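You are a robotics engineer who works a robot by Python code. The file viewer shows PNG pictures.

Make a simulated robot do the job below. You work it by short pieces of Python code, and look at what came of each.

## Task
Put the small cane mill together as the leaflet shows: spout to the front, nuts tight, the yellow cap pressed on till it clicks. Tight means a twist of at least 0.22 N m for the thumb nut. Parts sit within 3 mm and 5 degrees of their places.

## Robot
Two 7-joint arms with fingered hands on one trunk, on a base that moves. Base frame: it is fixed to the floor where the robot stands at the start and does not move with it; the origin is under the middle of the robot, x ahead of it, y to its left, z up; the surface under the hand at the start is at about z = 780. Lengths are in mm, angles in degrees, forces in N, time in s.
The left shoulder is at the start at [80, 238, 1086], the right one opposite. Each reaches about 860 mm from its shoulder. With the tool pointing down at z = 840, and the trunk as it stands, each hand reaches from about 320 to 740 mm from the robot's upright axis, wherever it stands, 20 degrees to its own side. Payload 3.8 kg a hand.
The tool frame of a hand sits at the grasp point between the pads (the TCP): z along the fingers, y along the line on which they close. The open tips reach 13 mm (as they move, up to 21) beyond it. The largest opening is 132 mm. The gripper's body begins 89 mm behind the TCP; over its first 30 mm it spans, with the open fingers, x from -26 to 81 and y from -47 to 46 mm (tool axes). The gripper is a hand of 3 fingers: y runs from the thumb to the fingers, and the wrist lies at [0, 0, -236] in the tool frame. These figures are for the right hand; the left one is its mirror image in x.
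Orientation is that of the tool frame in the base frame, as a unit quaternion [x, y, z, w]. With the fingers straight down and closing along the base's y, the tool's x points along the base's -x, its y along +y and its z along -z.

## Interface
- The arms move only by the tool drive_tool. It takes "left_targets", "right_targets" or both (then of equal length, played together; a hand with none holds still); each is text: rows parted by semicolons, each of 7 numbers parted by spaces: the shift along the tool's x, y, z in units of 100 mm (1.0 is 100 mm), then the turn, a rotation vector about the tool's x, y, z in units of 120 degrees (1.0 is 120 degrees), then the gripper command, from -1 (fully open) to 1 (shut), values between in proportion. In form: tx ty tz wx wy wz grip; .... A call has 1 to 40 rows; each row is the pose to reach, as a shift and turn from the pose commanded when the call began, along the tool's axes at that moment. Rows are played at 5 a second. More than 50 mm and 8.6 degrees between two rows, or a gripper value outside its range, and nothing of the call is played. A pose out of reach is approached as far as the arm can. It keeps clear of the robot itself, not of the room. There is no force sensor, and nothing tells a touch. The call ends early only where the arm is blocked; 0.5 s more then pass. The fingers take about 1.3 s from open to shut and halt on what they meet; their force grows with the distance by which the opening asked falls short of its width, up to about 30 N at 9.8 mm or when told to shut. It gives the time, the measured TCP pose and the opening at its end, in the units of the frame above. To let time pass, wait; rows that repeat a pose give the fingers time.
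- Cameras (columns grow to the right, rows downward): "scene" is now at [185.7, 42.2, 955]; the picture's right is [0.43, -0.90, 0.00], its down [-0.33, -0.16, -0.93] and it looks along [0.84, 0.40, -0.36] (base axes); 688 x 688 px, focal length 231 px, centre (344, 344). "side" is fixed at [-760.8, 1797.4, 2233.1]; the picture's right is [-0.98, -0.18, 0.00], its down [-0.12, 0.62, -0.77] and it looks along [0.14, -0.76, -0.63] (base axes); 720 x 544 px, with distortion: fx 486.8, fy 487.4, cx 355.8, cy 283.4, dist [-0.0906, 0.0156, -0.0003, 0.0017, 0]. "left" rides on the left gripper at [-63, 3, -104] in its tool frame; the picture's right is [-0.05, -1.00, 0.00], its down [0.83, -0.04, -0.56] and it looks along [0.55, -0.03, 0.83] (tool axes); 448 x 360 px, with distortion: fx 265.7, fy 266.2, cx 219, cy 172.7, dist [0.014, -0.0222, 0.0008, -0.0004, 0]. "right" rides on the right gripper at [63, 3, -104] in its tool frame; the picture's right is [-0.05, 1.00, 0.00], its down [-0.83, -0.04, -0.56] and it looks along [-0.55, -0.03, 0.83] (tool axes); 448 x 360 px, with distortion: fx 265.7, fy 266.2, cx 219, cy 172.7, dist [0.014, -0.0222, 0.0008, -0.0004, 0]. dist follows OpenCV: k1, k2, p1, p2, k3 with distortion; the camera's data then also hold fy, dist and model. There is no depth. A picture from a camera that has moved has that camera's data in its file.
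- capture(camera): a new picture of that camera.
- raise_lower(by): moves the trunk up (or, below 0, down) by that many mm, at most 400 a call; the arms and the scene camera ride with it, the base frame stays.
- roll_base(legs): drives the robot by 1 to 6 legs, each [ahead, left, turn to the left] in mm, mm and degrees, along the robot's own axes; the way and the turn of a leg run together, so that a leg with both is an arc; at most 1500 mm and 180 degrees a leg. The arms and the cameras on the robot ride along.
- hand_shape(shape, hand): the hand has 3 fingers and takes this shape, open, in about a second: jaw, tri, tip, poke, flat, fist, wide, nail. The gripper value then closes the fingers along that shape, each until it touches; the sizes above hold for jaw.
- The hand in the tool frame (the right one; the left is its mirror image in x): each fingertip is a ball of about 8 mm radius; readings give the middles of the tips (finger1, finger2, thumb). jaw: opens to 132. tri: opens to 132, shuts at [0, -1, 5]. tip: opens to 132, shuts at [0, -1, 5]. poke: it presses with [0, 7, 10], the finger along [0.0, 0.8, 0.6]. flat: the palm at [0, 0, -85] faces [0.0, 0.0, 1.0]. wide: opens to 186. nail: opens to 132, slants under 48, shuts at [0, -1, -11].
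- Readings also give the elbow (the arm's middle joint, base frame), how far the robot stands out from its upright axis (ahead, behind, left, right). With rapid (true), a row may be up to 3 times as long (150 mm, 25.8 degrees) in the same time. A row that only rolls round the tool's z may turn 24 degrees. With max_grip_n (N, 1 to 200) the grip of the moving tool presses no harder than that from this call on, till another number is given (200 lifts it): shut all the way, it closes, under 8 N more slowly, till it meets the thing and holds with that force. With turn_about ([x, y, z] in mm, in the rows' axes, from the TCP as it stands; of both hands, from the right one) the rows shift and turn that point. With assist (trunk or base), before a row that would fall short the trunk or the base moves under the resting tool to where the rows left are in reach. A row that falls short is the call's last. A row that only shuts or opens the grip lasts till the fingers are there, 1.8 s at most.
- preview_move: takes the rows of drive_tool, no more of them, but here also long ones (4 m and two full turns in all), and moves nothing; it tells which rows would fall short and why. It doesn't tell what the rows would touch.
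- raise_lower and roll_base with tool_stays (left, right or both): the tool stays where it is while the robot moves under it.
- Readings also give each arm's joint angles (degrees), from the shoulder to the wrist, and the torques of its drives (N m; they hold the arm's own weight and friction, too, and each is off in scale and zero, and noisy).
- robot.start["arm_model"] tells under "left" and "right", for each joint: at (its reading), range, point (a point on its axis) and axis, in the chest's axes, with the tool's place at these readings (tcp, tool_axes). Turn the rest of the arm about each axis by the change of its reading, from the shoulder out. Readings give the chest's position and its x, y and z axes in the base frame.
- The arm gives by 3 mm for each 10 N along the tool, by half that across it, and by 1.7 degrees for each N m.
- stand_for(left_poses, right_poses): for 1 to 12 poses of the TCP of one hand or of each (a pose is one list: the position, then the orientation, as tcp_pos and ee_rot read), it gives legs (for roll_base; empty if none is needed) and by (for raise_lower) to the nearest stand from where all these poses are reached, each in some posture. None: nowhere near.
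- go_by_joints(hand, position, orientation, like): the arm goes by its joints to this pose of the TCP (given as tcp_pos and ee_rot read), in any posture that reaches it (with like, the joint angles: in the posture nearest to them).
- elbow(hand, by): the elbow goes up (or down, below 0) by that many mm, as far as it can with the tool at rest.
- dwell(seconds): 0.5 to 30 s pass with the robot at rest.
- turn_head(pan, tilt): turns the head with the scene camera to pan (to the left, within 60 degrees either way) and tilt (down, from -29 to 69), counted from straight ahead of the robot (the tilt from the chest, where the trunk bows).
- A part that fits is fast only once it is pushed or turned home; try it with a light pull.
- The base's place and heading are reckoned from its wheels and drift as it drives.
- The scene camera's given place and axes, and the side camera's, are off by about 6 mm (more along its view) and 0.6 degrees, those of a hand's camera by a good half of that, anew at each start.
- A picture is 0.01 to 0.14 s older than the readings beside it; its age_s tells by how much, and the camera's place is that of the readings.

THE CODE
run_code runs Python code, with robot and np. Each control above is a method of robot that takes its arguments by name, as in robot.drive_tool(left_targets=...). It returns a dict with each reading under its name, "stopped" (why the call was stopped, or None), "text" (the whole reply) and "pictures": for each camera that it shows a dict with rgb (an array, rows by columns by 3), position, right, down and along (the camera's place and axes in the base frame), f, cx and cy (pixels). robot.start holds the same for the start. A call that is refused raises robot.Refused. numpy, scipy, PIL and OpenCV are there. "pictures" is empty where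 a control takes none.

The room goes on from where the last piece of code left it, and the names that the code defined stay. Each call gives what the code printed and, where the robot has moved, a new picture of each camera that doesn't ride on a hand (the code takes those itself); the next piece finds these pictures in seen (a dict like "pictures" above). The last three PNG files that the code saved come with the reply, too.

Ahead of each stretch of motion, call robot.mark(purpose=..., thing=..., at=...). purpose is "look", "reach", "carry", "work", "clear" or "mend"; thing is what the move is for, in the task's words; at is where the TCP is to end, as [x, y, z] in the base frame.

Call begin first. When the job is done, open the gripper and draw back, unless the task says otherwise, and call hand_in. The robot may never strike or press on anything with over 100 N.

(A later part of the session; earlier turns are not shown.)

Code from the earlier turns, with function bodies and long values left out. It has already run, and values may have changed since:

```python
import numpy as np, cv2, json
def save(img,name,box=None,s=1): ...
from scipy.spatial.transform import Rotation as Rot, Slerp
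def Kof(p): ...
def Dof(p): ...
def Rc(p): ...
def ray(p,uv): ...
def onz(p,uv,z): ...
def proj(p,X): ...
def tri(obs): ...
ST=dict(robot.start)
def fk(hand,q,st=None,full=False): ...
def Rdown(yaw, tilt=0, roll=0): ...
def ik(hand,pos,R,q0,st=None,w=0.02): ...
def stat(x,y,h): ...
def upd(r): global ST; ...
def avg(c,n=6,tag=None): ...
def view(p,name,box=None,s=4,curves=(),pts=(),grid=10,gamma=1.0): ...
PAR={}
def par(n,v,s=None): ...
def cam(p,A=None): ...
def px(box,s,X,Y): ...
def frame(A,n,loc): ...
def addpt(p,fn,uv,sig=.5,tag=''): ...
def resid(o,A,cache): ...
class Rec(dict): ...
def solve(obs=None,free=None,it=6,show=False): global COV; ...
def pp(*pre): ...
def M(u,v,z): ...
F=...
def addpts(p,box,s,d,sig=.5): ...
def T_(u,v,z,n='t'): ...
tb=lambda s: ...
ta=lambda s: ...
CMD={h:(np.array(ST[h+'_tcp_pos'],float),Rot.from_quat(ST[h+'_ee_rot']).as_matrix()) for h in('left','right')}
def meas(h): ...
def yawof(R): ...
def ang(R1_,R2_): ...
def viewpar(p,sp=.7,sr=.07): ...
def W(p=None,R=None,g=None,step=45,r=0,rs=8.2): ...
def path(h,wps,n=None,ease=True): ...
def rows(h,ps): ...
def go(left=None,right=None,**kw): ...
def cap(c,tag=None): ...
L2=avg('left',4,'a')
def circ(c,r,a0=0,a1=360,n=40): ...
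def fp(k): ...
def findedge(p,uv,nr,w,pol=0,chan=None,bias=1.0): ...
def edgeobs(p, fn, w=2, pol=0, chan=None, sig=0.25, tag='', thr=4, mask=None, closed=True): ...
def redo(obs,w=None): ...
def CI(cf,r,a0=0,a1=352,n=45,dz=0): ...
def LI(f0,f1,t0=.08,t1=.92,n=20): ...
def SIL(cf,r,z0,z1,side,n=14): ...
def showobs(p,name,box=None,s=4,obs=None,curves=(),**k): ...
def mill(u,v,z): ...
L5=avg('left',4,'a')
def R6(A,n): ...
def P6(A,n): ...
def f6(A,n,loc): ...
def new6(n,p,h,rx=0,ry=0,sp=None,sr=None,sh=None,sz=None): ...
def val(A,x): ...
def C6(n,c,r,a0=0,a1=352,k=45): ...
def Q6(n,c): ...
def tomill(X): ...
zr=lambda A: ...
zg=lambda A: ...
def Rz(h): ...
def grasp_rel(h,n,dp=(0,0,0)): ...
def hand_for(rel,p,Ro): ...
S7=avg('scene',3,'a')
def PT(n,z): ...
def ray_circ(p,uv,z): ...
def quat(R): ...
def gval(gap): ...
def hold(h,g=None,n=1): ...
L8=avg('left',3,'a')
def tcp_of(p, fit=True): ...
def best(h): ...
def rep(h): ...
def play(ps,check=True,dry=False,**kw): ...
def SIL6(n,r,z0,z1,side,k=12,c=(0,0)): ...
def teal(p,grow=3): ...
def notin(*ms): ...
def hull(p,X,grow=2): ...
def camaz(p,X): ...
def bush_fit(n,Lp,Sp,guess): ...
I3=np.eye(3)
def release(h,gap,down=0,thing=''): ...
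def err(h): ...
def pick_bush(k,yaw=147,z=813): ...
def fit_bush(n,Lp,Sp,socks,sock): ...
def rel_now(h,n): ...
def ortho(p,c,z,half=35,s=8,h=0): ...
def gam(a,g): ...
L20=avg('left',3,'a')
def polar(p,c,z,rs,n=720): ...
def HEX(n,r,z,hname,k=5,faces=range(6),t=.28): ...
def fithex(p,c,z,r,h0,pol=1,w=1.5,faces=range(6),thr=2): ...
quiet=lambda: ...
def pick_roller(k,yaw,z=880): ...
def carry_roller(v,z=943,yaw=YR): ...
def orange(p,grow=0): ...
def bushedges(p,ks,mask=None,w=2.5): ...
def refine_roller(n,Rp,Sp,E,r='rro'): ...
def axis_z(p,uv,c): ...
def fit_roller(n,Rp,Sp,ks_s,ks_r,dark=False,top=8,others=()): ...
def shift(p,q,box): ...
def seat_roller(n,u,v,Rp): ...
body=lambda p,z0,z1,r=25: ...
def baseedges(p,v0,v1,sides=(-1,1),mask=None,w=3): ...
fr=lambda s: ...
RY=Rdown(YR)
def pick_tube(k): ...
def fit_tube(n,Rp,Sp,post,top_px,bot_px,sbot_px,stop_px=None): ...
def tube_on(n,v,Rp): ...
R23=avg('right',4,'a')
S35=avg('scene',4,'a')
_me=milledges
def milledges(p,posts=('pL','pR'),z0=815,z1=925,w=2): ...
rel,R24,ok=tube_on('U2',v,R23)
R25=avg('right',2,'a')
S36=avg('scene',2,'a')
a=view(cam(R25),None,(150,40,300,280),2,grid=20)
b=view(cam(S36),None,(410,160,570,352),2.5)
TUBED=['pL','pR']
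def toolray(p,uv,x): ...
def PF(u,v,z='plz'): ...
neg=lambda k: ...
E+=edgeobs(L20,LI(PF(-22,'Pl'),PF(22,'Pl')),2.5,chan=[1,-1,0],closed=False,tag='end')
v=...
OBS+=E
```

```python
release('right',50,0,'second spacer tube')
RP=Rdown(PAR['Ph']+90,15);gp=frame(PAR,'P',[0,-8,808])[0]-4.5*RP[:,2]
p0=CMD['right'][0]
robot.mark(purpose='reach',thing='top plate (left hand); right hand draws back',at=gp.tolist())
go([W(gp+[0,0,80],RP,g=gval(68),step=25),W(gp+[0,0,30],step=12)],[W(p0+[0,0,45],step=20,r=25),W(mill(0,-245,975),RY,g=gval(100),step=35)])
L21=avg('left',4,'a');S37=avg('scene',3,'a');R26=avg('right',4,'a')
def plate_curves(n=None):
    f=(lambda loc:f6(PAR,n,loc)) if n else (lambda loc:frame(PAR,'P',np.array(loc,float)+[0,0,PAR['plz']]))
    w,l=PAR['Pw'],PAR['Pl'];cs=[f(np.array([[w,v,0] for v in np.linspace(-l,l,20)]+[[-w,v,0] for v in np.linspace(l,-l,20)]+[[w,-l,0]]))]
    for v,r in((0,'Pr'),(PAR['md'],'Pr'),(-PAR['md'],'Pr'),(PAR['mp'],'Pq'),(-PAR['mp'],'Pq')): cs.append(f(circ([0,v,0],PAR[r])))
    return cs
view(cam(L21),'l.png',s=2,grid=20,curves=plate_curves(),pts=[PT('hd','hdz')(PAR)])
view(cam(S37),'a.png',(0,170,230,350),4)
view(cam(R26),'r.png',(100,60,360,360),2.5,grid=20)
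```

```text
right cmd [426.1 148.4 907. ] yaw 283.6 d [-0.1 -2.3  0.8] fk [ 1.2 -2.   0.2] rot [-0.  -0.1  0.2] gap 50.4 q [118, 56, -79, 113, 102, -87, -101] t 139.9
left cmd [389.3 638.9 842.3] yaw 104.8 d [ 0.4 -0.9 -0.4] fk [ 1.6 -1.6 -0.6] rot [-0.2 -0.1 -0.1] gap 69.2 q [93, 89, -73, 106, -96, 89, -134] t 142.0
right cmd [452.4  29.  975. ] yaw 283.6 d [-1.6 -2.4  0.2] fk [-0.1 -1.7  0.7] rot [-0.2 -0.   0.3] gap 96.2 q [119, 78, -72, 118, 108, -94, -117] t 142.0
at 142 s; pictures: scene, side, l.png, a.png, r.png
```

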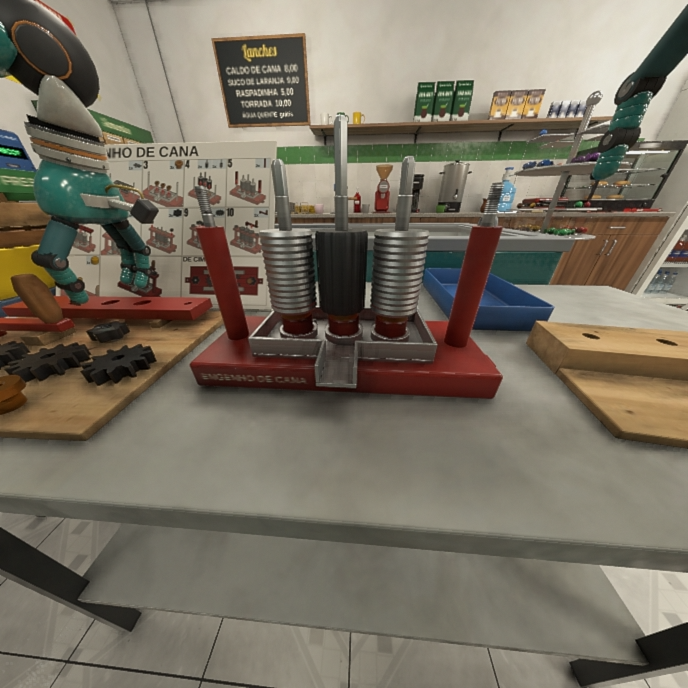

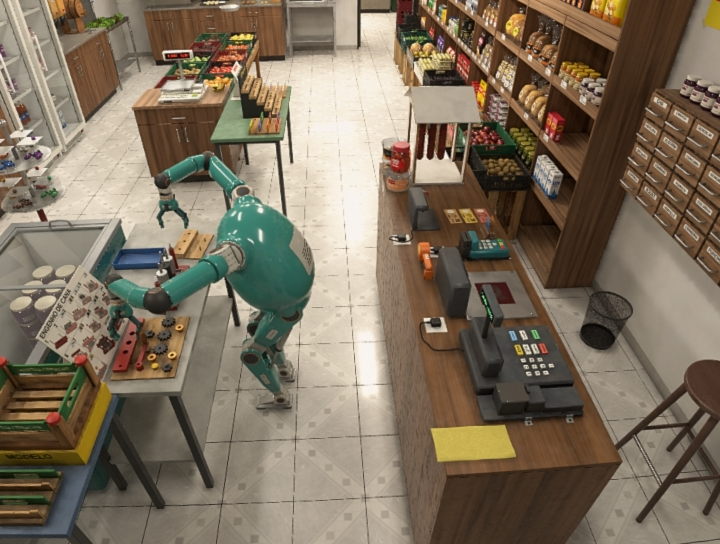

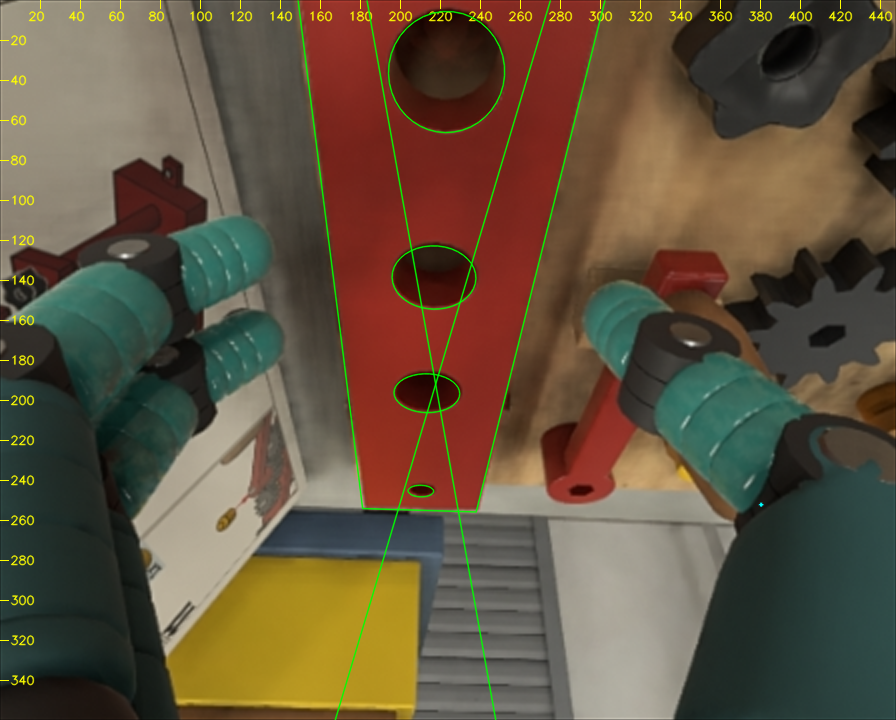

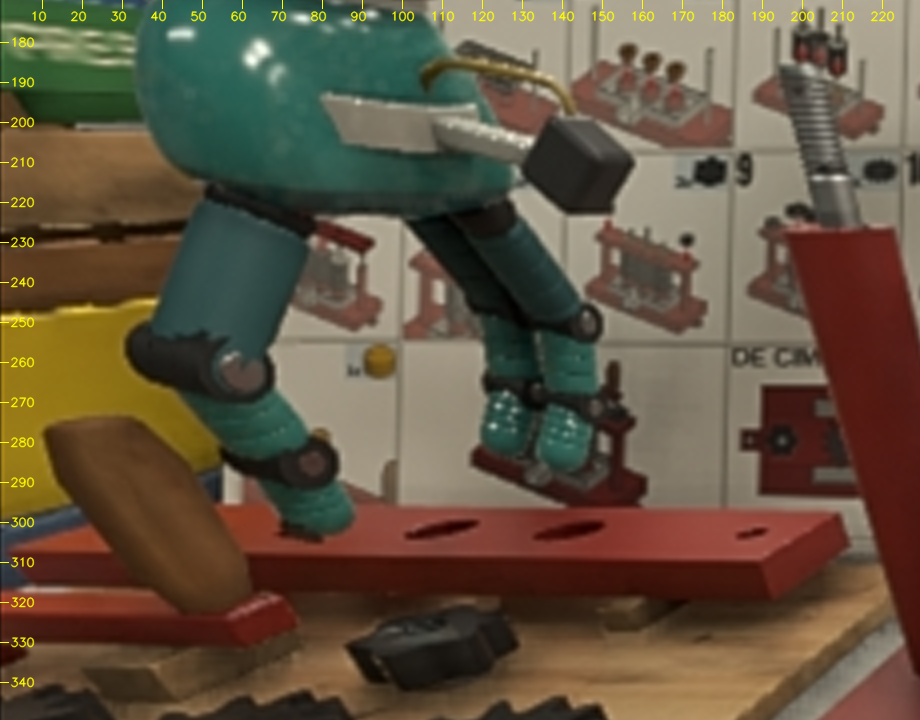

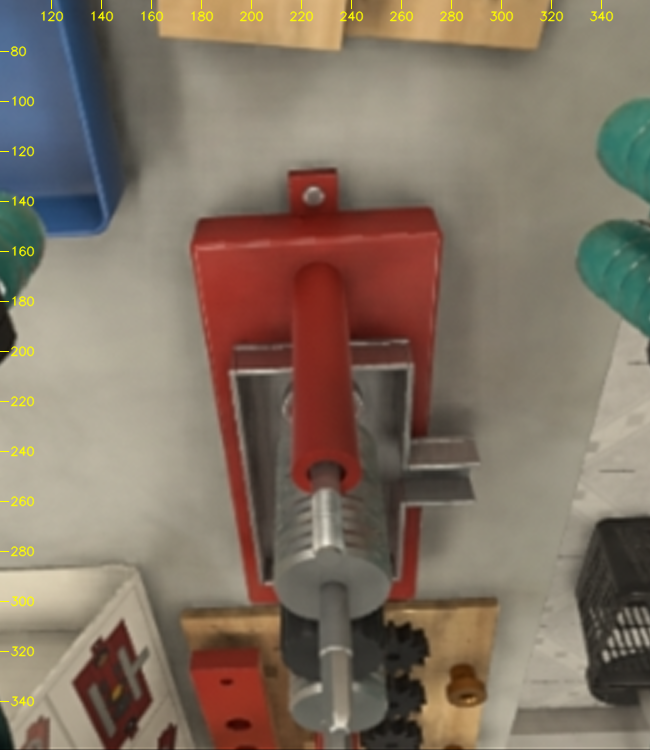

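```python
ps=path('left',[W(gp,g=gval(63),step=8)],ease=False);ps.append((ps[-1][0],ps[-1][1],1.))
play({'left':ps},max_grip_n=200);print(ST['left_fingertips'],ST['left_joint torques'])
L22=avg('left',3,'a')
robot.mark(purpose='carry',thing='top plate',at=mill(0,-9,939).tolist())
go([W(gp+[0,0,25],step=7)]);print(ST['left_fingertips'],ST['left_joint torques'])
L23=avg('left',3,'a');S38=avg('scene',3,'a')
def plate_curves(n=None,vmin=-146):
    f=(lambda loc:f6(PAR,n,loc)) if n else (lambda loc:frame(PAR,'P',np.array(loc,float)+[0,0,PAR['plz']]))
    w,l=PAR['Pw'],PAR['Pl'];lo=max(vmin,-l);cs=[f(np.array([[w,v,0] for v in np.linspace(lo,l,20)]+[[-w,v,0] for v in np.linspace(l,lo,20)]))]
    for v,r in((0,'Pr'),(PAR['md'],'Pr'),(-PAR['md'],'Pr'),(PAR['mp'],'Pq'),(-PAR['mp'],'Pq')):
        if v>vmin: cs.append(f(circ([0,v,0],PAR[r])))
    return cs
a=view(cam(L22),None,(110,0,370,360),1.8,grid=20,curves=plate_curves(None,-70));b=view(cam(L23),None,(110,0,370,360),1.8,grid=20)
save(np.hstack([a,b]),'l.png')
view(cam(S38),'a.png',(0,210,230,350),4);
```

```text
left cmd [389.3 638.9 812.3] yaw 104.8 d [-0.7  0.1 -0.3] fk [-0.7  0.7 -1.1] rot [-0.1 -0.1 -0.1] gap 48.4 q [90, 88, -74, 106, -98, 86, -133] t 144.5
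[[-12.3, 32.4, 5.6], [11.2, 31.9, 5.4], [0.0, -32.0, 3.6]] [10.44, 7.31, 7.61, -0.27, -0.35, 0.03, 0.01]
left cmd [389.3 638.9 837.3] yaw 104.8 d [2.3 0.7 0.9] fk [ 2.1  0.2 -0.2] rot [-0.3  0.  -0.1] gap 48.4 q [92, 89, -72, 106, -96, 89, -134] t 145.8
[[-12.3, 32.4, 5.6], [11.2, 31.9, 5.4], [0.0, -32.0, 3.6]] [12.29, 7.23, 8.74, -0.99, -0.34, 0.49, -0.06]
at 146 s; pictures: scene, side, l.png, a.png
```

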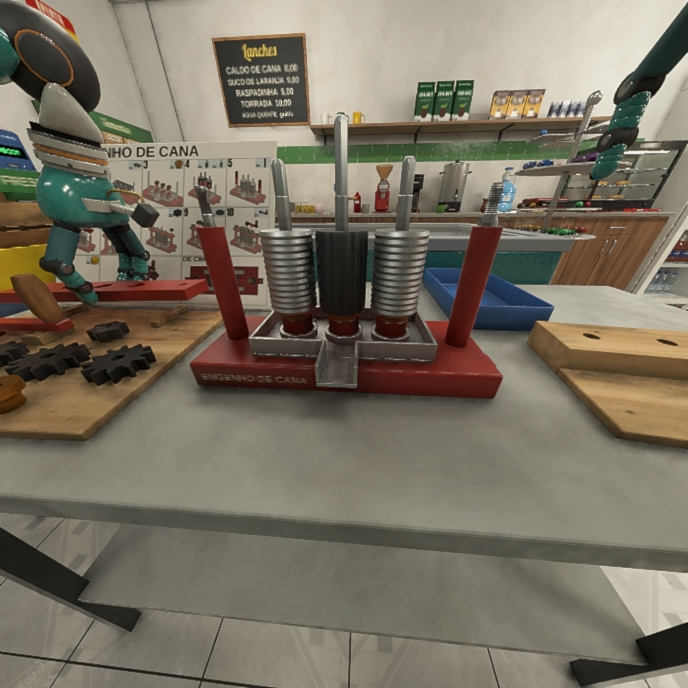

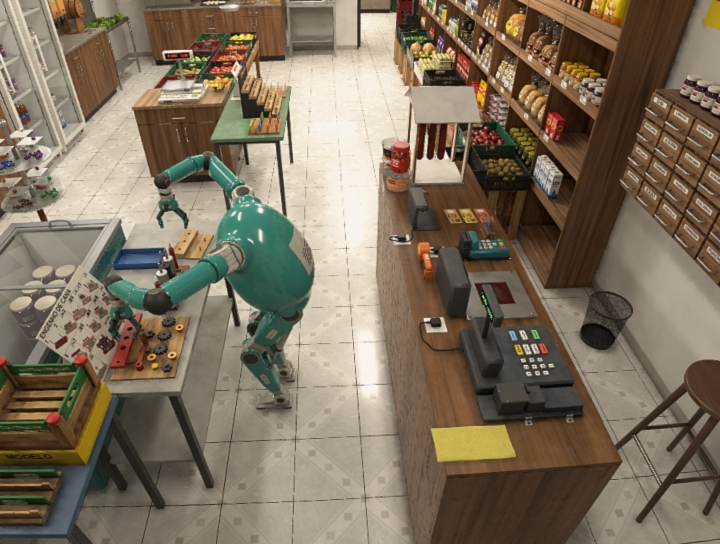

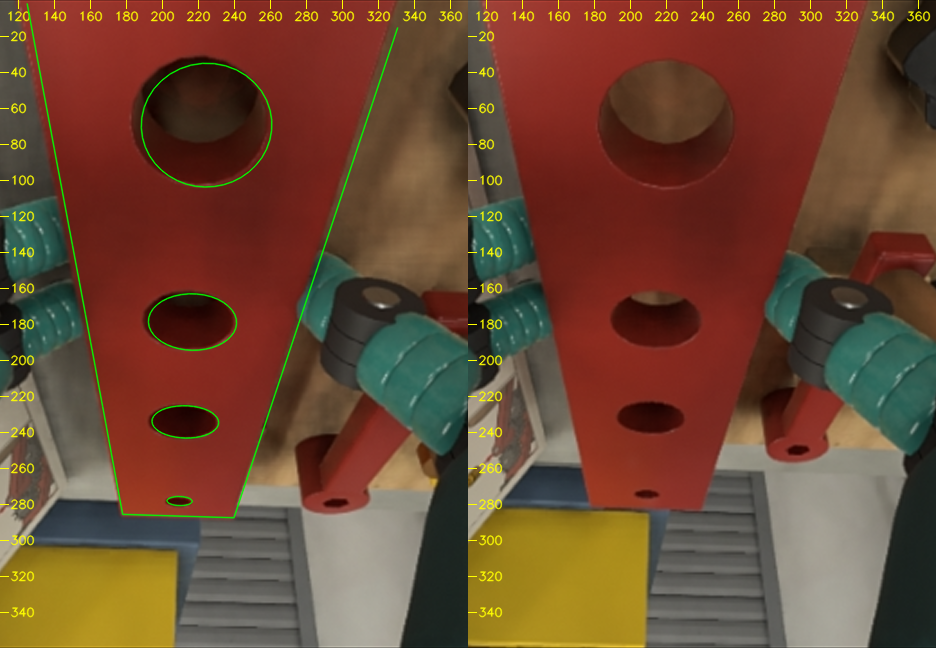

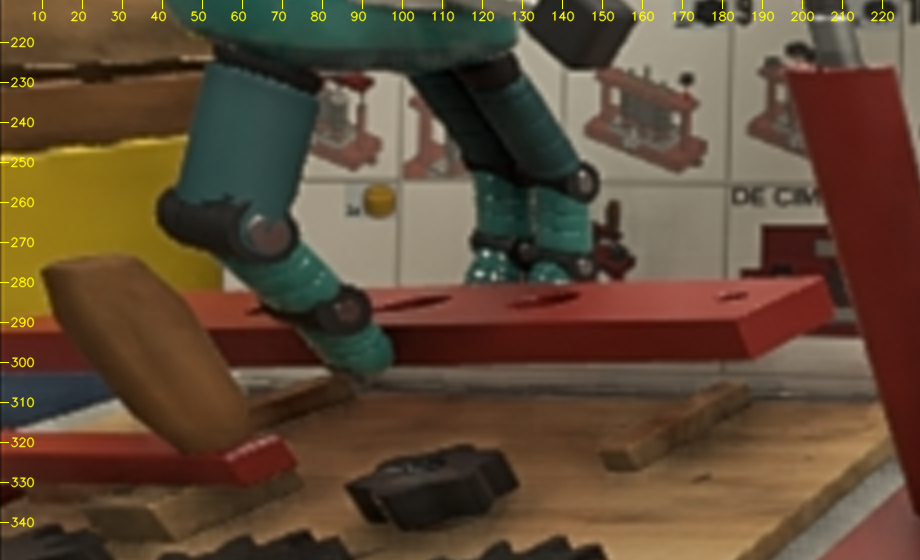

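```python
RP2=Rdown(PAR['mh']+90,13)
t=mill(-1.5,-9,1021)
go([W(gp+[0,0,90],step=25),W(mill(70,340,1045),r=70,step=35),W(mill(0,10,1045),RP2,r=25,step=35),W(t,step=8)]);print(ST['left_fingertips'])
L24=avg('left',4,'a');S39=avg('scene',4,'a');R27=avg('right',4,'a')
new6('P1',mill(0,0,1023),PAR['mh'])
view(cam(S39),'a.png',(130,50,570,250),2.7,curves=plate_curves('P1'),grid=20)
a=view(cam(L24),None,(110,0,340,300),2,grid=20,curves=plate_curves('P1',-70));b=view(cam(R27),None,(130,160,330,360),3,grid=20,curves=plate_curves('P1'))
save(np.hstack([a,b]),'l.png')
```

```text
left cmd [ 395.3  258.  1021. ] yaw 103.6 d [ 1.5  1.4 -1.6] fk [ 1.1  0.3 -1.9] rot [ 0. -0.  0.] gap 48.3 q [140, 44, -85, 99, -63, 99, -93] t 150.5
[[-12.3, 32.4, 5.6], [11.2, 31.9, 5.4], [0.0, -32.0, 3.6]]
at 150 s; pictures: scene, side, a.png, l.png
```

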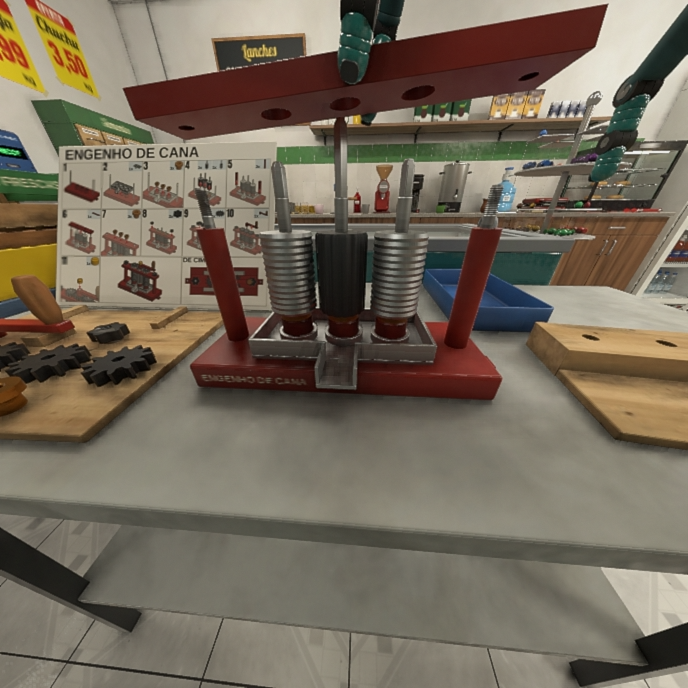

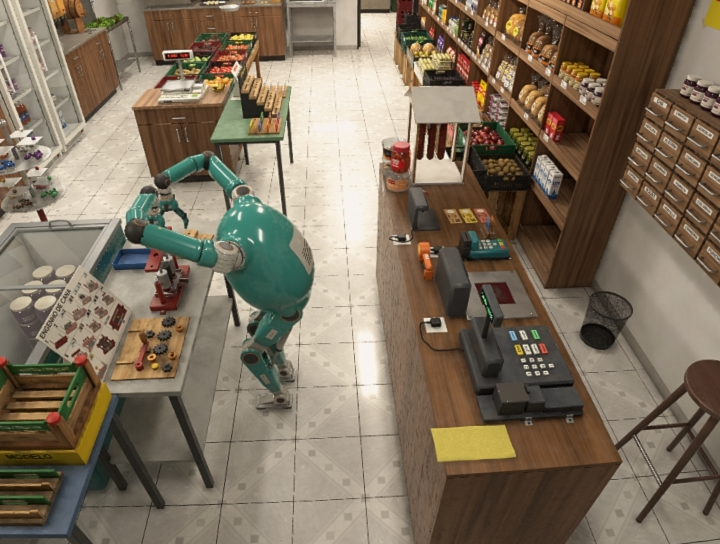

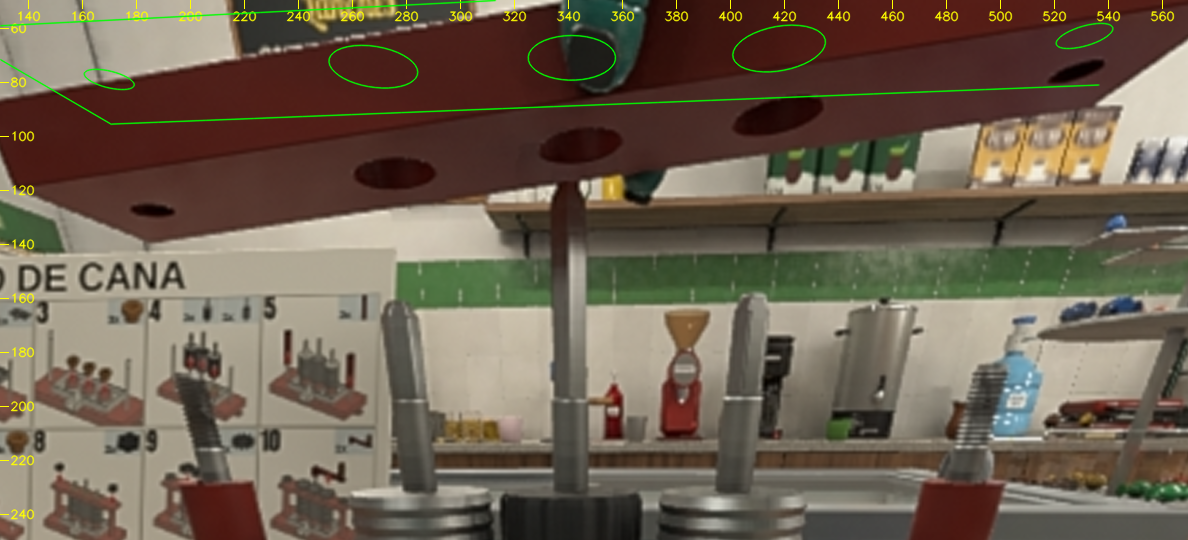

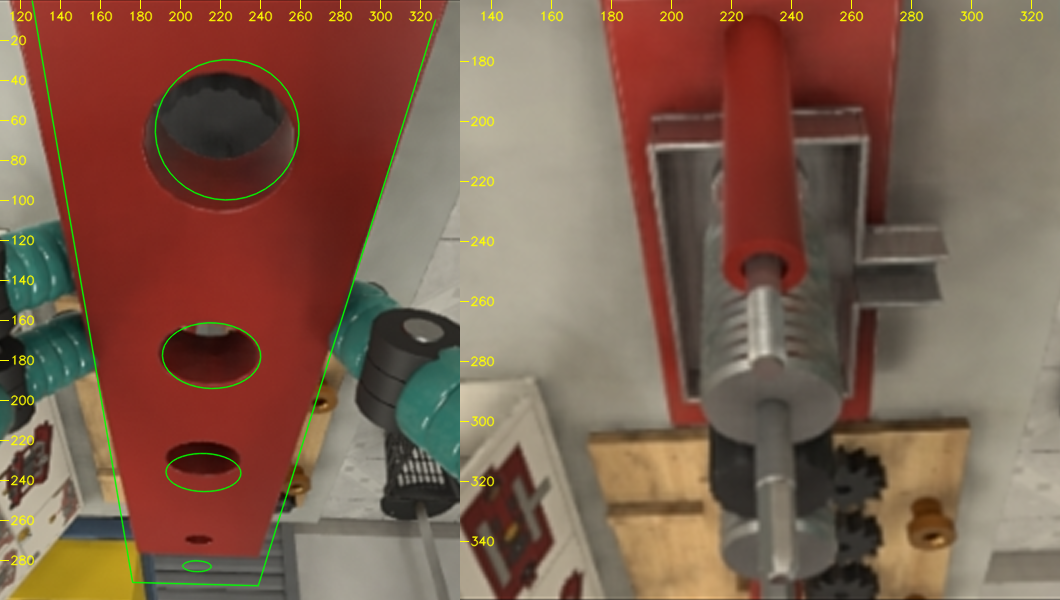

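```python
par('Pt',14.7,.5)
mt=lambda A:-A['Pt']
def L6(n,a,b,k=20,t0=.05,t1=.95): return LI(Q6(n,a),Q6(n,b),t0,t1,k)
HOLES=[(0,'Pr'),('md','Pr'),(neg('md'),'Pr'),('mp','Pq'),(neg('mp'),'Pq')]
def shaft_edges(Sp):
    return milledges(Sp,w=3)+baseline(Sp)
def baseline(Sp):
    return sum([edgeobs(Sp,(lambda a,b:lambda A,o=None:frame(A,'m',[[-A['mbe'],v,A['mzt']+.5] for v in np.linspace(a,b,12)]))(a,b),3,closed=False,tag='base foot') for a,b in((-135,-40),(40,135))],[])
def fit_plate(n,Lp,Sp,Rp=None,pts=(),under=True,w=2.5):
    for p in(Lp,Sp)+((Rp,) if Rp else ()): viewpar(p)
    fr=lambda s:s.startswith((n,'Pt')+tuple('v%d_'%p['id'] for p in(Lp,Sp)+((Rp,) if Rp else ())))
    Em=milledges(Sp,w=3)
    for k in('pL','pR'):
        az=camaz(Sp,fp(k));Em+=edgeobs(Sp,CI(F[k+'b'],'ur',az-60,az+60,10),3,0,tag='tube foot')
    if pts: solve([dict(p=p,fn=Q6(n,c),uv=np.atleast_2d(uv),n=None,sig=.7,tag='') for p,c,uv in pts]+Em,fr)
    tl=teal(Lp,3);ts=teal(Sp,3);E=Em
    for v,r in HOLES[:4]:
        az=camaz(Lp,f6(PAR,n,[0,val(PAR,v),0])[0])-PAR[n+'h'];E+=edgeobs(Lp,C6(n,(0,v,0),r,az-80,az+80,20),w,0,tag='hole',thr=3)
    for s in('Pw',neg('Pw')): E+=edgeobs(Lp,L6(n,(s,-65,0),(s,140,0),40),w,chan=[1,-1,0],closed=False,tag='side',mask=notin(tl),thr=8)
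    if under:
        for v,r in HOLES: E+=edgeobs(Sp,C6(n,(0,v,mt),r,k=24),w,1,tag='hole under',thr=2.5)
    E+=edgeobs(Sp,L6(n,(neg('Pw'),neg('Pl'),0),(neg('Pw'),'Pl',0),50),w,chan=[1,-1,0],closed=False,tag='top front',mask=notin(ts),thr=6)
    E+=edgeobs(Sp,L6(n,('Pw',neg('Pl'),mt),('Pw','Pl',mt),50),w,chan=[1,-1,0],closed=False,tag='low back',mask=notin(ts),thr=6)
    for s in('Pl',neg('Pl')): E+=edgeobs(Sp,L6(n,(neg('Pw'),s,0),(neg('Pw'),s,mt),8,.15,.85),w,closed=False,tag='end')
    solve(E,fr);redo(E,1.3);solve(E,fr);pp(n,'Pt');print('dh %.2f'%(PAR[n+'h']-PAR['mh']));print(tomill(f6(PAR,n,[[0,v,-PAR['Pt']] for v in(PAR['mp'],0,-PAR['mp'])])))
    return E
bx=(130,50)
pts=[(S39,(0,v,mt),px(bx,2.7,*xy)) for v,xy in(('mp',(152,210)),('md',(395,173)),(0,(580,144)),(neg('md'),(778,115)),(neg('mp'),(1076,71)))]
pts+=[(L24,(0,v,0),px((110,0),2,*xy)) for v,xy in(('mp',(199,539)),('md',(202,459)),(0,(209,356)),(neg('md'),(218,148)))]
E=fit_plate('P1',L24,S39,pts=pts)
showobs(S39,'a.png',(110,0,620,250),2.3,obs=E,grid=20);
```

```text
median abs px 0.42
median abs px 0.26
median abs px 0.22
P1x=396.48(0.15)  P1y=266.72(0.12)  P1z=1021.89(0.42)  P1h=14.14(0.06)  P1rx=-4.75(0.04)  P1ry=0.05(0.12)  Pt=14.89(0.41)
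dh 0.51
[[   0.55  122.96  996.67]
 [   1.68   -2.01 1007.05]
 [   2.8  -126.98 1017.44]]
at 150 s; pictures: a.png
```

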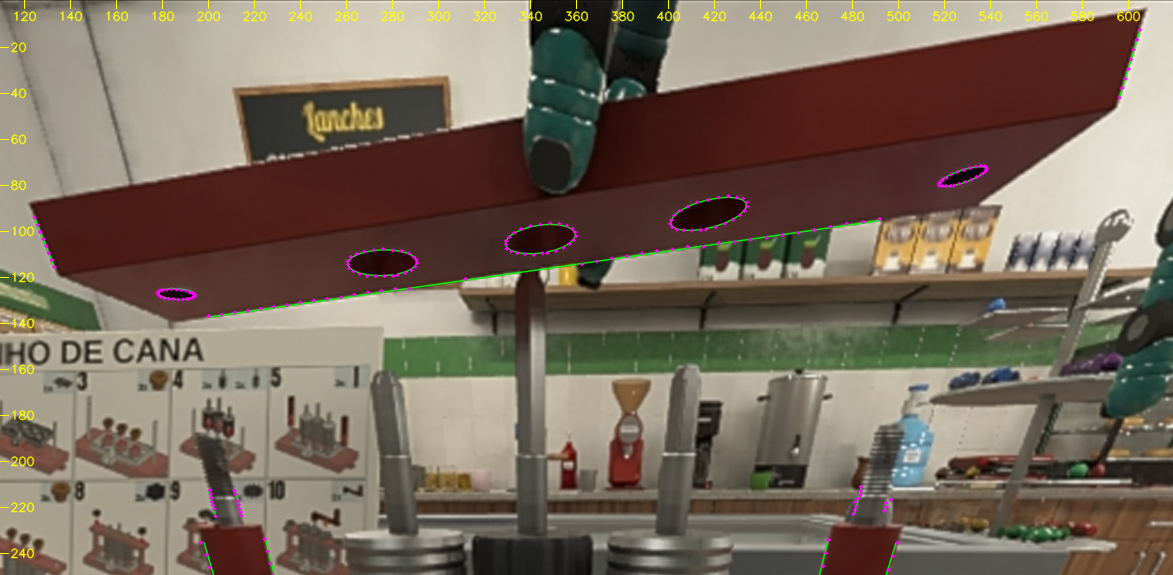

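```python
rel=grasp_rel('left','P1');e0=err('left');RM=Rz(PAR['mh'])
go([W(*hand_for(rel,mill(0,0,1016)+.3*e0,RM),rs=1.8,step=5),W(*hand_for(rel,mill(0,0,977)+e0,RM),step=7)])
L25=avg('left',4,'a');S40=avg('scene',4,'a');R28=avg('right',4,'a')
def predict(n_new,n_old,pold,pnew):
    # carry an in-hand pose from one hand picture to the next
    c0,c1=cam(pold),cam(pnew);T=Rc(c1)@Rc(c0).T;p=c1['position']+T@(P6(PAR,n_old)-c0['position']);e=Rot.from_matrix(T@R6(PAR,n_old)).as_euler('ZYX',degrees=True)
    new6(n_new,p,e[0],e[2],e[1],sr=3,sz=2)
predict('P2','P1',L24,L25);print(shift(L24,L25,(185,215,240,280)))
E=fit_plate('P2',L25,S40,under=False,w=3)
a=showobs(S40,None,(140,120,560,250),2.8,obs=E,grid=20,curves=plate_curves('P2'));save(a,'a.png')
a=showobs(L25,None,(110,0,340,300),2,grid=20,obs=E);b=view(cam(R28),None,(160,230,310,360),600/130,grid=20,curves=plate_curves('P2'),pts=[fp('pR')])
save(np.hstack([a[:600],b[:600]]),'l.png')
```

```text
left cmd [394.7 259.3 973.7] yaw 103.1 d [-0.5 -0.9 -0.6] fk [-0.6 -1.  -2. ] rot [-0.2  0.   0.2] gap 48.3 q [136, 40, -88, 101, -67, 98, -90] t 152.8
(np.int64(3), np.int64(5), 0.48)
median abs px 0.25
median abs px 0.23
Pt=15.62(0.23)  P2x=394.30(0.14)  P2y=266.98(0.12)  P2z=975.37(0.16)  P2h=13.77(0.07)  P2rx=-0.36(0.05)  P2ry=0.59(0.21)
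dh 0.15
[[  -0.87  125.29  958.98]
 [  -0.54   -0.11  959.76]
 [  -0.2  -125.51  960.54]]
at 153 s; pictures: scene, side, a.png, l.png
```

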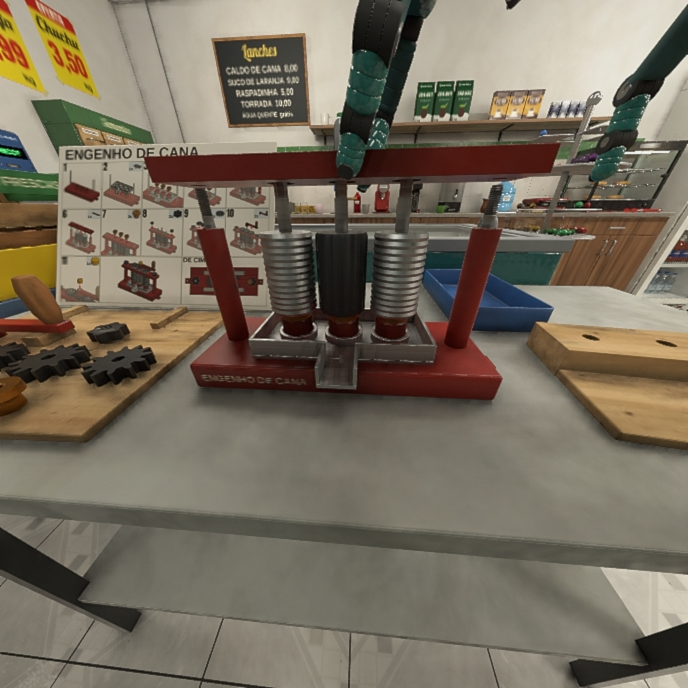

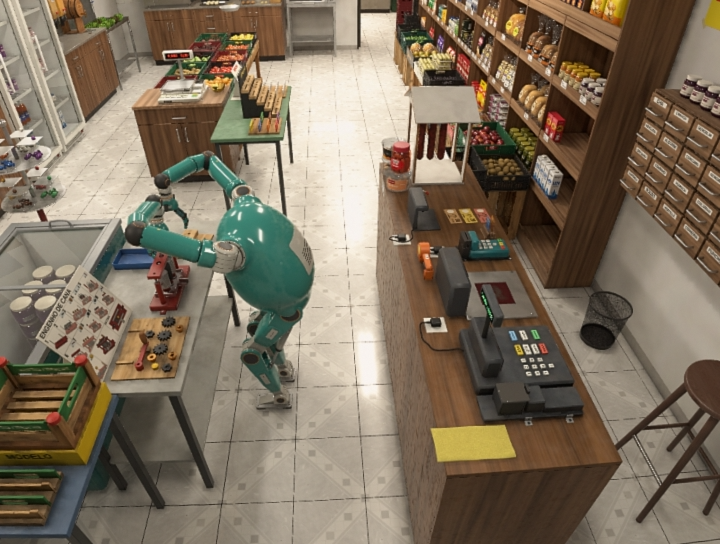

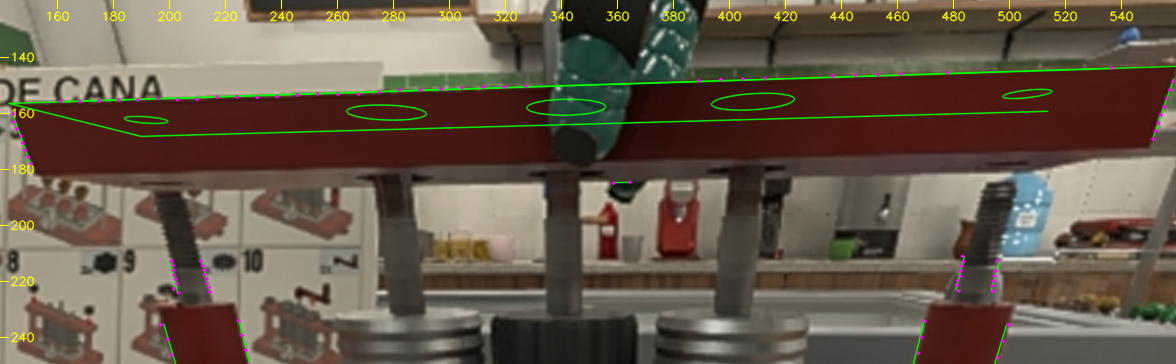

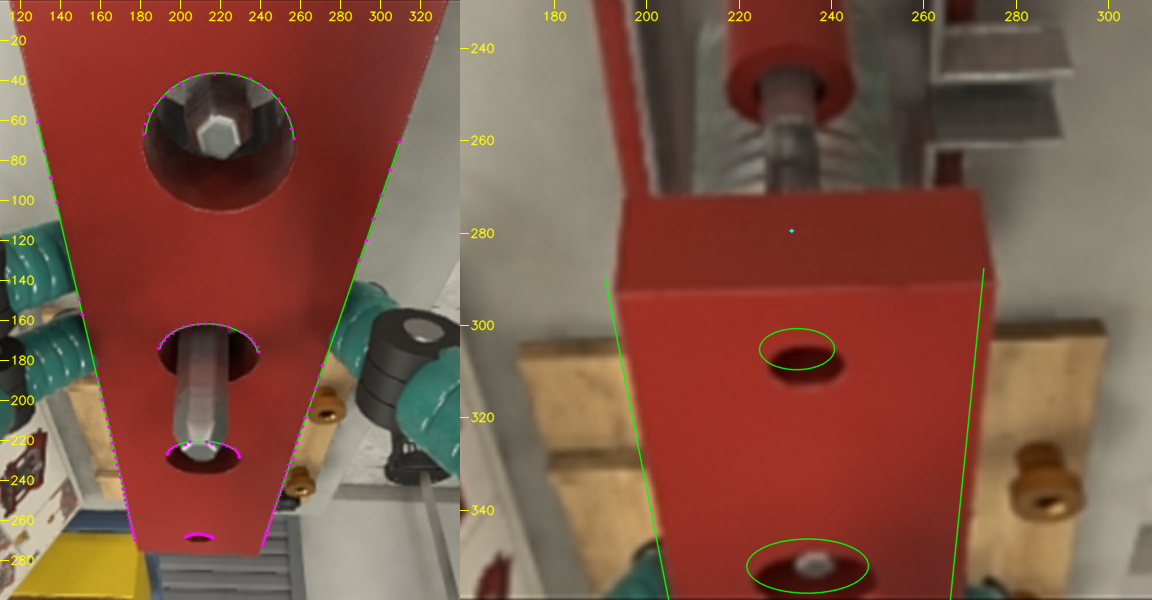

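```python
viewpar(R28);n='P2'
Er=baseedges(R28,-145,-100)+edgeobs(R28,CI(F['pRb'],'ur',camaz(R28,fp('pRb'))-60,camaz(R28,fp('pRb'))+60,10),3,0,tag='foot',sig=.6)
for sd in(-1,1): Er+=edgeobs(R28,SIL(F['pR'],'mpr',929,945,sd,10),3,closed=False,tag='post')
Er+=edgeobs(R28,CI(F['cR'],3.6,n=20),3,-1,tag='screw')
Er+=[dict(p=R28,fn=Q6(n,(0,neg('mp'),0)),uv=np.atleast_2d(px((160,230),600/130,806-460,365)),n=None,sig=.4,tag='hole')]
fr=lambda s:s.startswith((n,'Pt')+tuple('v%d_'%p['id'] for p in(L25,S40,R28)))
solve(E+Er,fr)
for s in('Pw',neg('Pw')): Er+=edgeobs(R28,L6(n,(s,-143,0),(s,-70,0),16),2,chan=[1,-1,0],closed=False,tag='side',thr=8)
solve(E+Er,fr);redo(Er,1.3);solve(E+Er,fr);pp(n,'v%d_'%R28['id'],'v%d_'%L25['id']);print(tomill(f6(PAR,n,[[0,v,-PAR['Pt']] for v in(PAR['mp'],0,-PAR['mp'])])))
showobs(R28,'a.png',(160,120,310,360),3.2,obs=Er,grid=20,curves=[f6(PAR,n,circ([0,-PAR['mp'],0],5.66))]);
```

```text
median abs px 0.25
median abs px 0.23
median abs px 0.22
P2x=393.76(0.09)  P2y=267.15(0.11)  P2z=975.57(0.15)  P2h=13.61(0.05)  P2rx=-0.37(0.05)  P2ry=0.50(0.21)  v95_0=0.54(0.13)  v95_1=1.19(0.18)  v95_2=-0.18(0.16)  v95_3=0.19(0.05)  v95_4=-0.12(0.06)  v95_5=0.12(0.06)  v97_0=-0.49(0.23)  v97_1=-0.50(0.35)  v97_2=1.62(0.27)  v97_3=0.01(0.06)  v97_4=0.07(0.05)  v97_5=0.16(0.05)
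[[  -0.97  125.58  959.08]
 [  -1.      0.18  959.9 ]
 [  -1.03 -125.22  960.71]]
at 153 s; pictures: a.png
```

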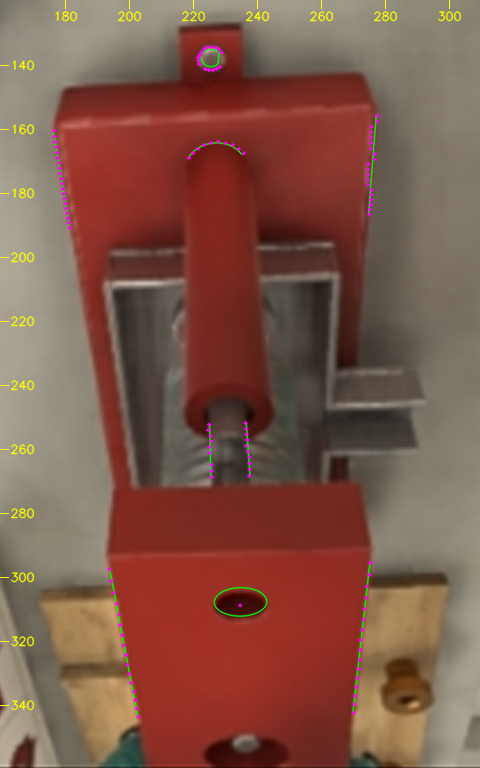

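```python
rel=grasp_rel('left','P2');e0=err('left');print(e0,ST['left_joint torques'])
go([W(*hand_for(rel,mill(0,0,974.5)+.4*e0,RM),step=1.2),W(*hand_for(rel,mill(0,0,964.5)+.6*e0,RM),step=2.5)],check=False);print(ST['left_joint torques'])
L26=avg('left',3,'a');S41=avg('scene',3,'a');R29=avg('right',3,'a')
print(shift(L25,L26,(165,255,250,282)))
view(cam(S41),'a.png',(140,140,560,250),2.8,grid=20)
a=view(cam(L26),None,(140,140,300,300),3,grid=20);b=view(cam(R29),None,(160,240,310,360),4,grid=20)
save(np.hstack([a,b]),'l.png')
```

```text
[-0.56 -0.96 -1.29] [15.62, 4.1, 7.78, -2.5, -0.04, 0.65, 0.01]
left cmd [395.3 258.7 961.8] yaw 103.3 d [ 0.3 -1.4 -0.1] fk [ 0.8 -1.   0.4] rot [-0.   0.2  0.2] gap 48.3 q [137, 40, -90, 101, -67, 97, -90] t 154.4
[15.64, 3.76, 8.15, -2.62, -0.08, 0.31, 0.01]
(np.int64(0), np.int64(1), 0.91)
at 154 s; pictures: scene, side, a.png, l.png
```

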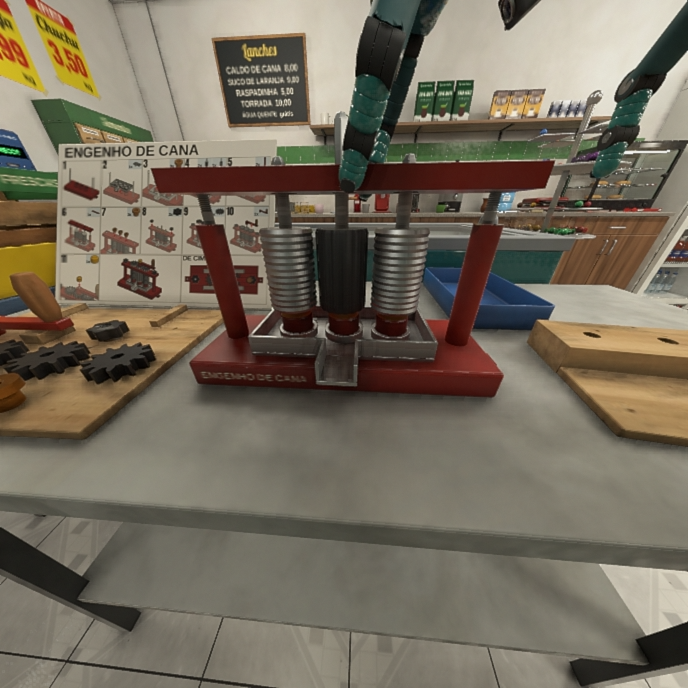

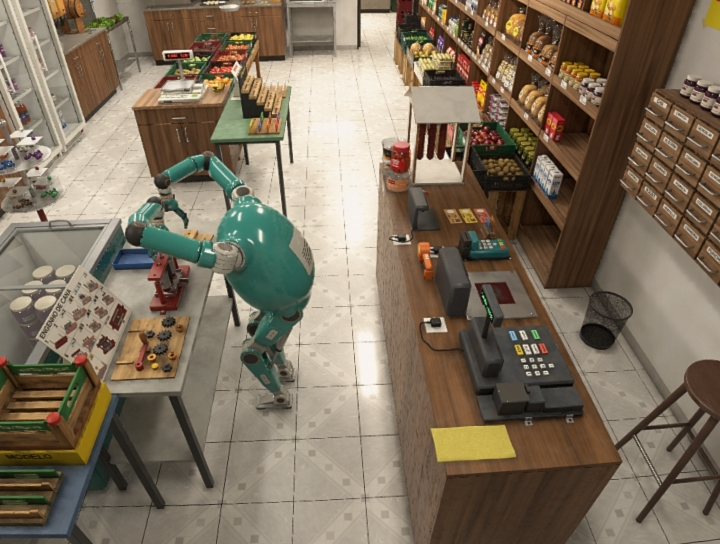

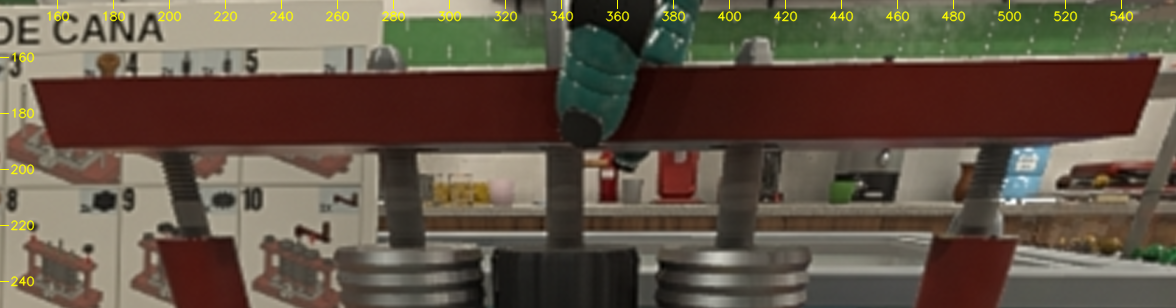

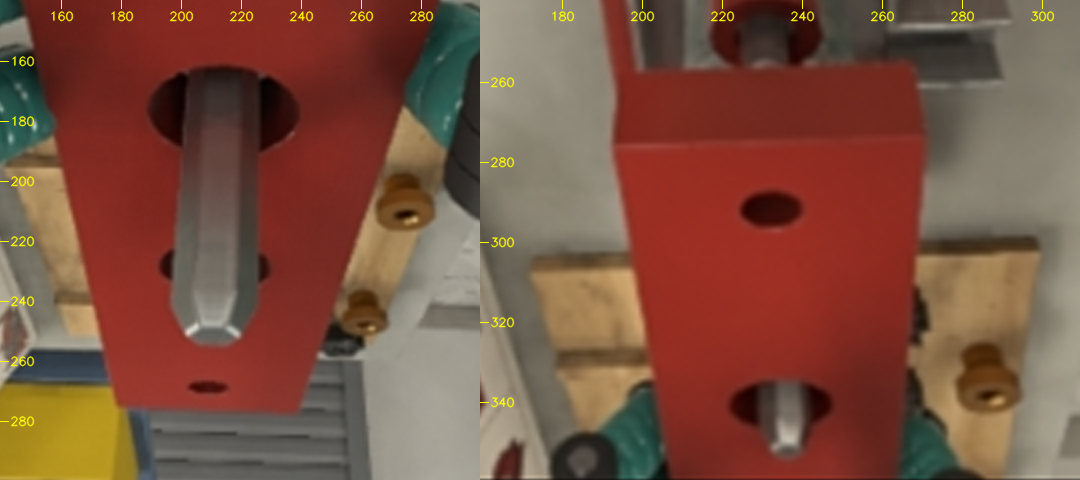

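```python
go([W(*hand_for(rel,mill(0,0,941.5)+.6*e0,RM),step=4)],check=False);print(ST['left_joint torques'])
L27=avg('left',3,'a');S42=avg('scene',3,'a');R30=avg('right',3,'a')
view(cam(S42),'a.png',(140,150,560,260),2.8,grid=20);
```

```text
left cmd [395.3 258.7 938.8] yaw 103.3 d [-0.9  1.2 -1.3] fk [ 0.   0.1 -0.4] rot [0.1 0.1 0.2] gap 48.3 q [135, 39, -91, 102, -70, 95, -88] t 156.0
[15.78, 4.05, 7.82, -2.24, 0.15, 0.7, 0.01]
at 156 s; pictures: scene, side, a.png
```

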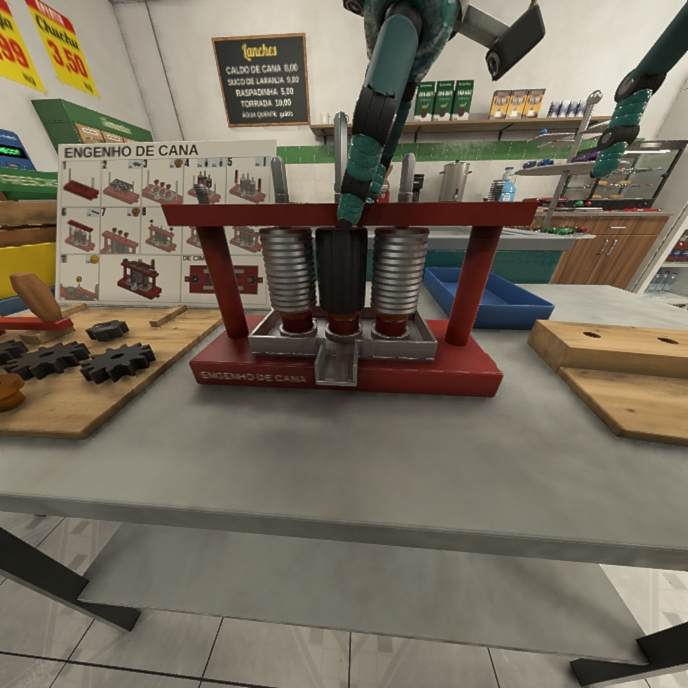

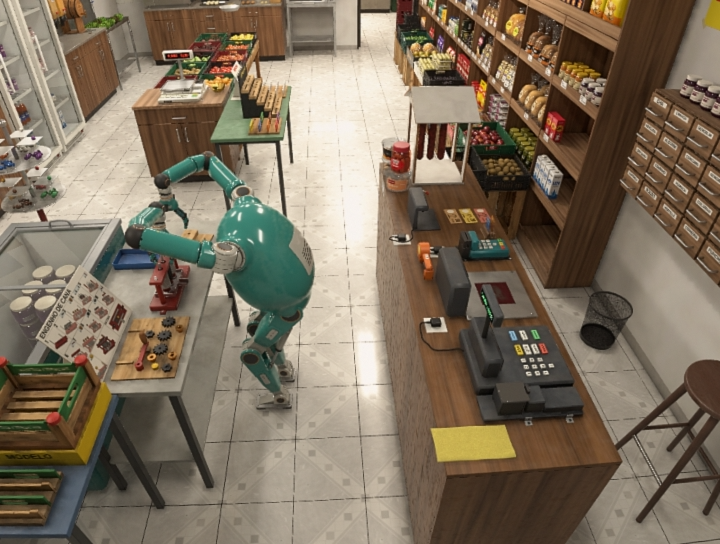

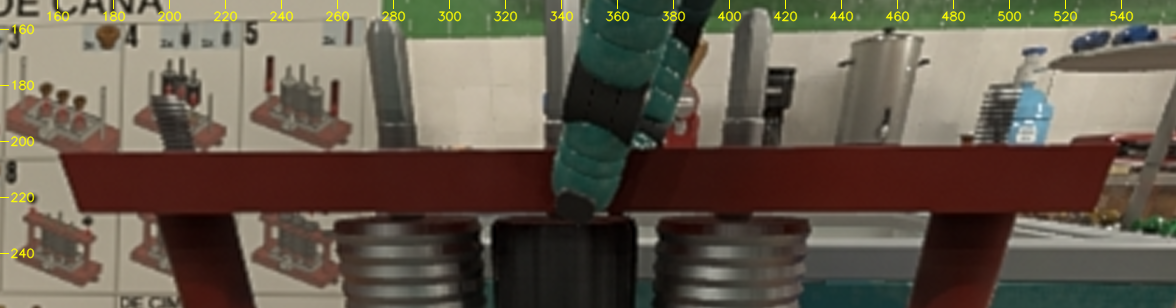

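```python
release('left',72,1.5,'top plate')
p0=CMD['left'][0];b=fp('b2');R=Rdown(130);bb=b-3*R[:,1]
wps=[W(p0+[0,0,30],step=20),W(p0+[-2,8,95],Rdown(110,8),r=35),W((290,470,1010),130,r=80,g=gval(44)),W((bb[0],bb[1],880),r=30),W((bb[0],bb[1],835),step=15)]
go(wps+[W((bb[0],bb[1],815),step=8)],dry=True)
S43=avg('scene',3,'a');view(cam(S43),'a.png',(140,150,560,260),2.8,grid=20);
```

```text
left cmd [395.3 258.7 937.3] yaw 103.3 d [-0.4  0.8 -0.8] fk [ 0.3 -0.8 -0.2] rot [0.1 0.1 0.2] gap 70.8 q [135, 39, -91, 102, -70, 95, -88] t 157.3
18 rows; every row is in reach
at 157 s; pictures: scene, side, a.png
```

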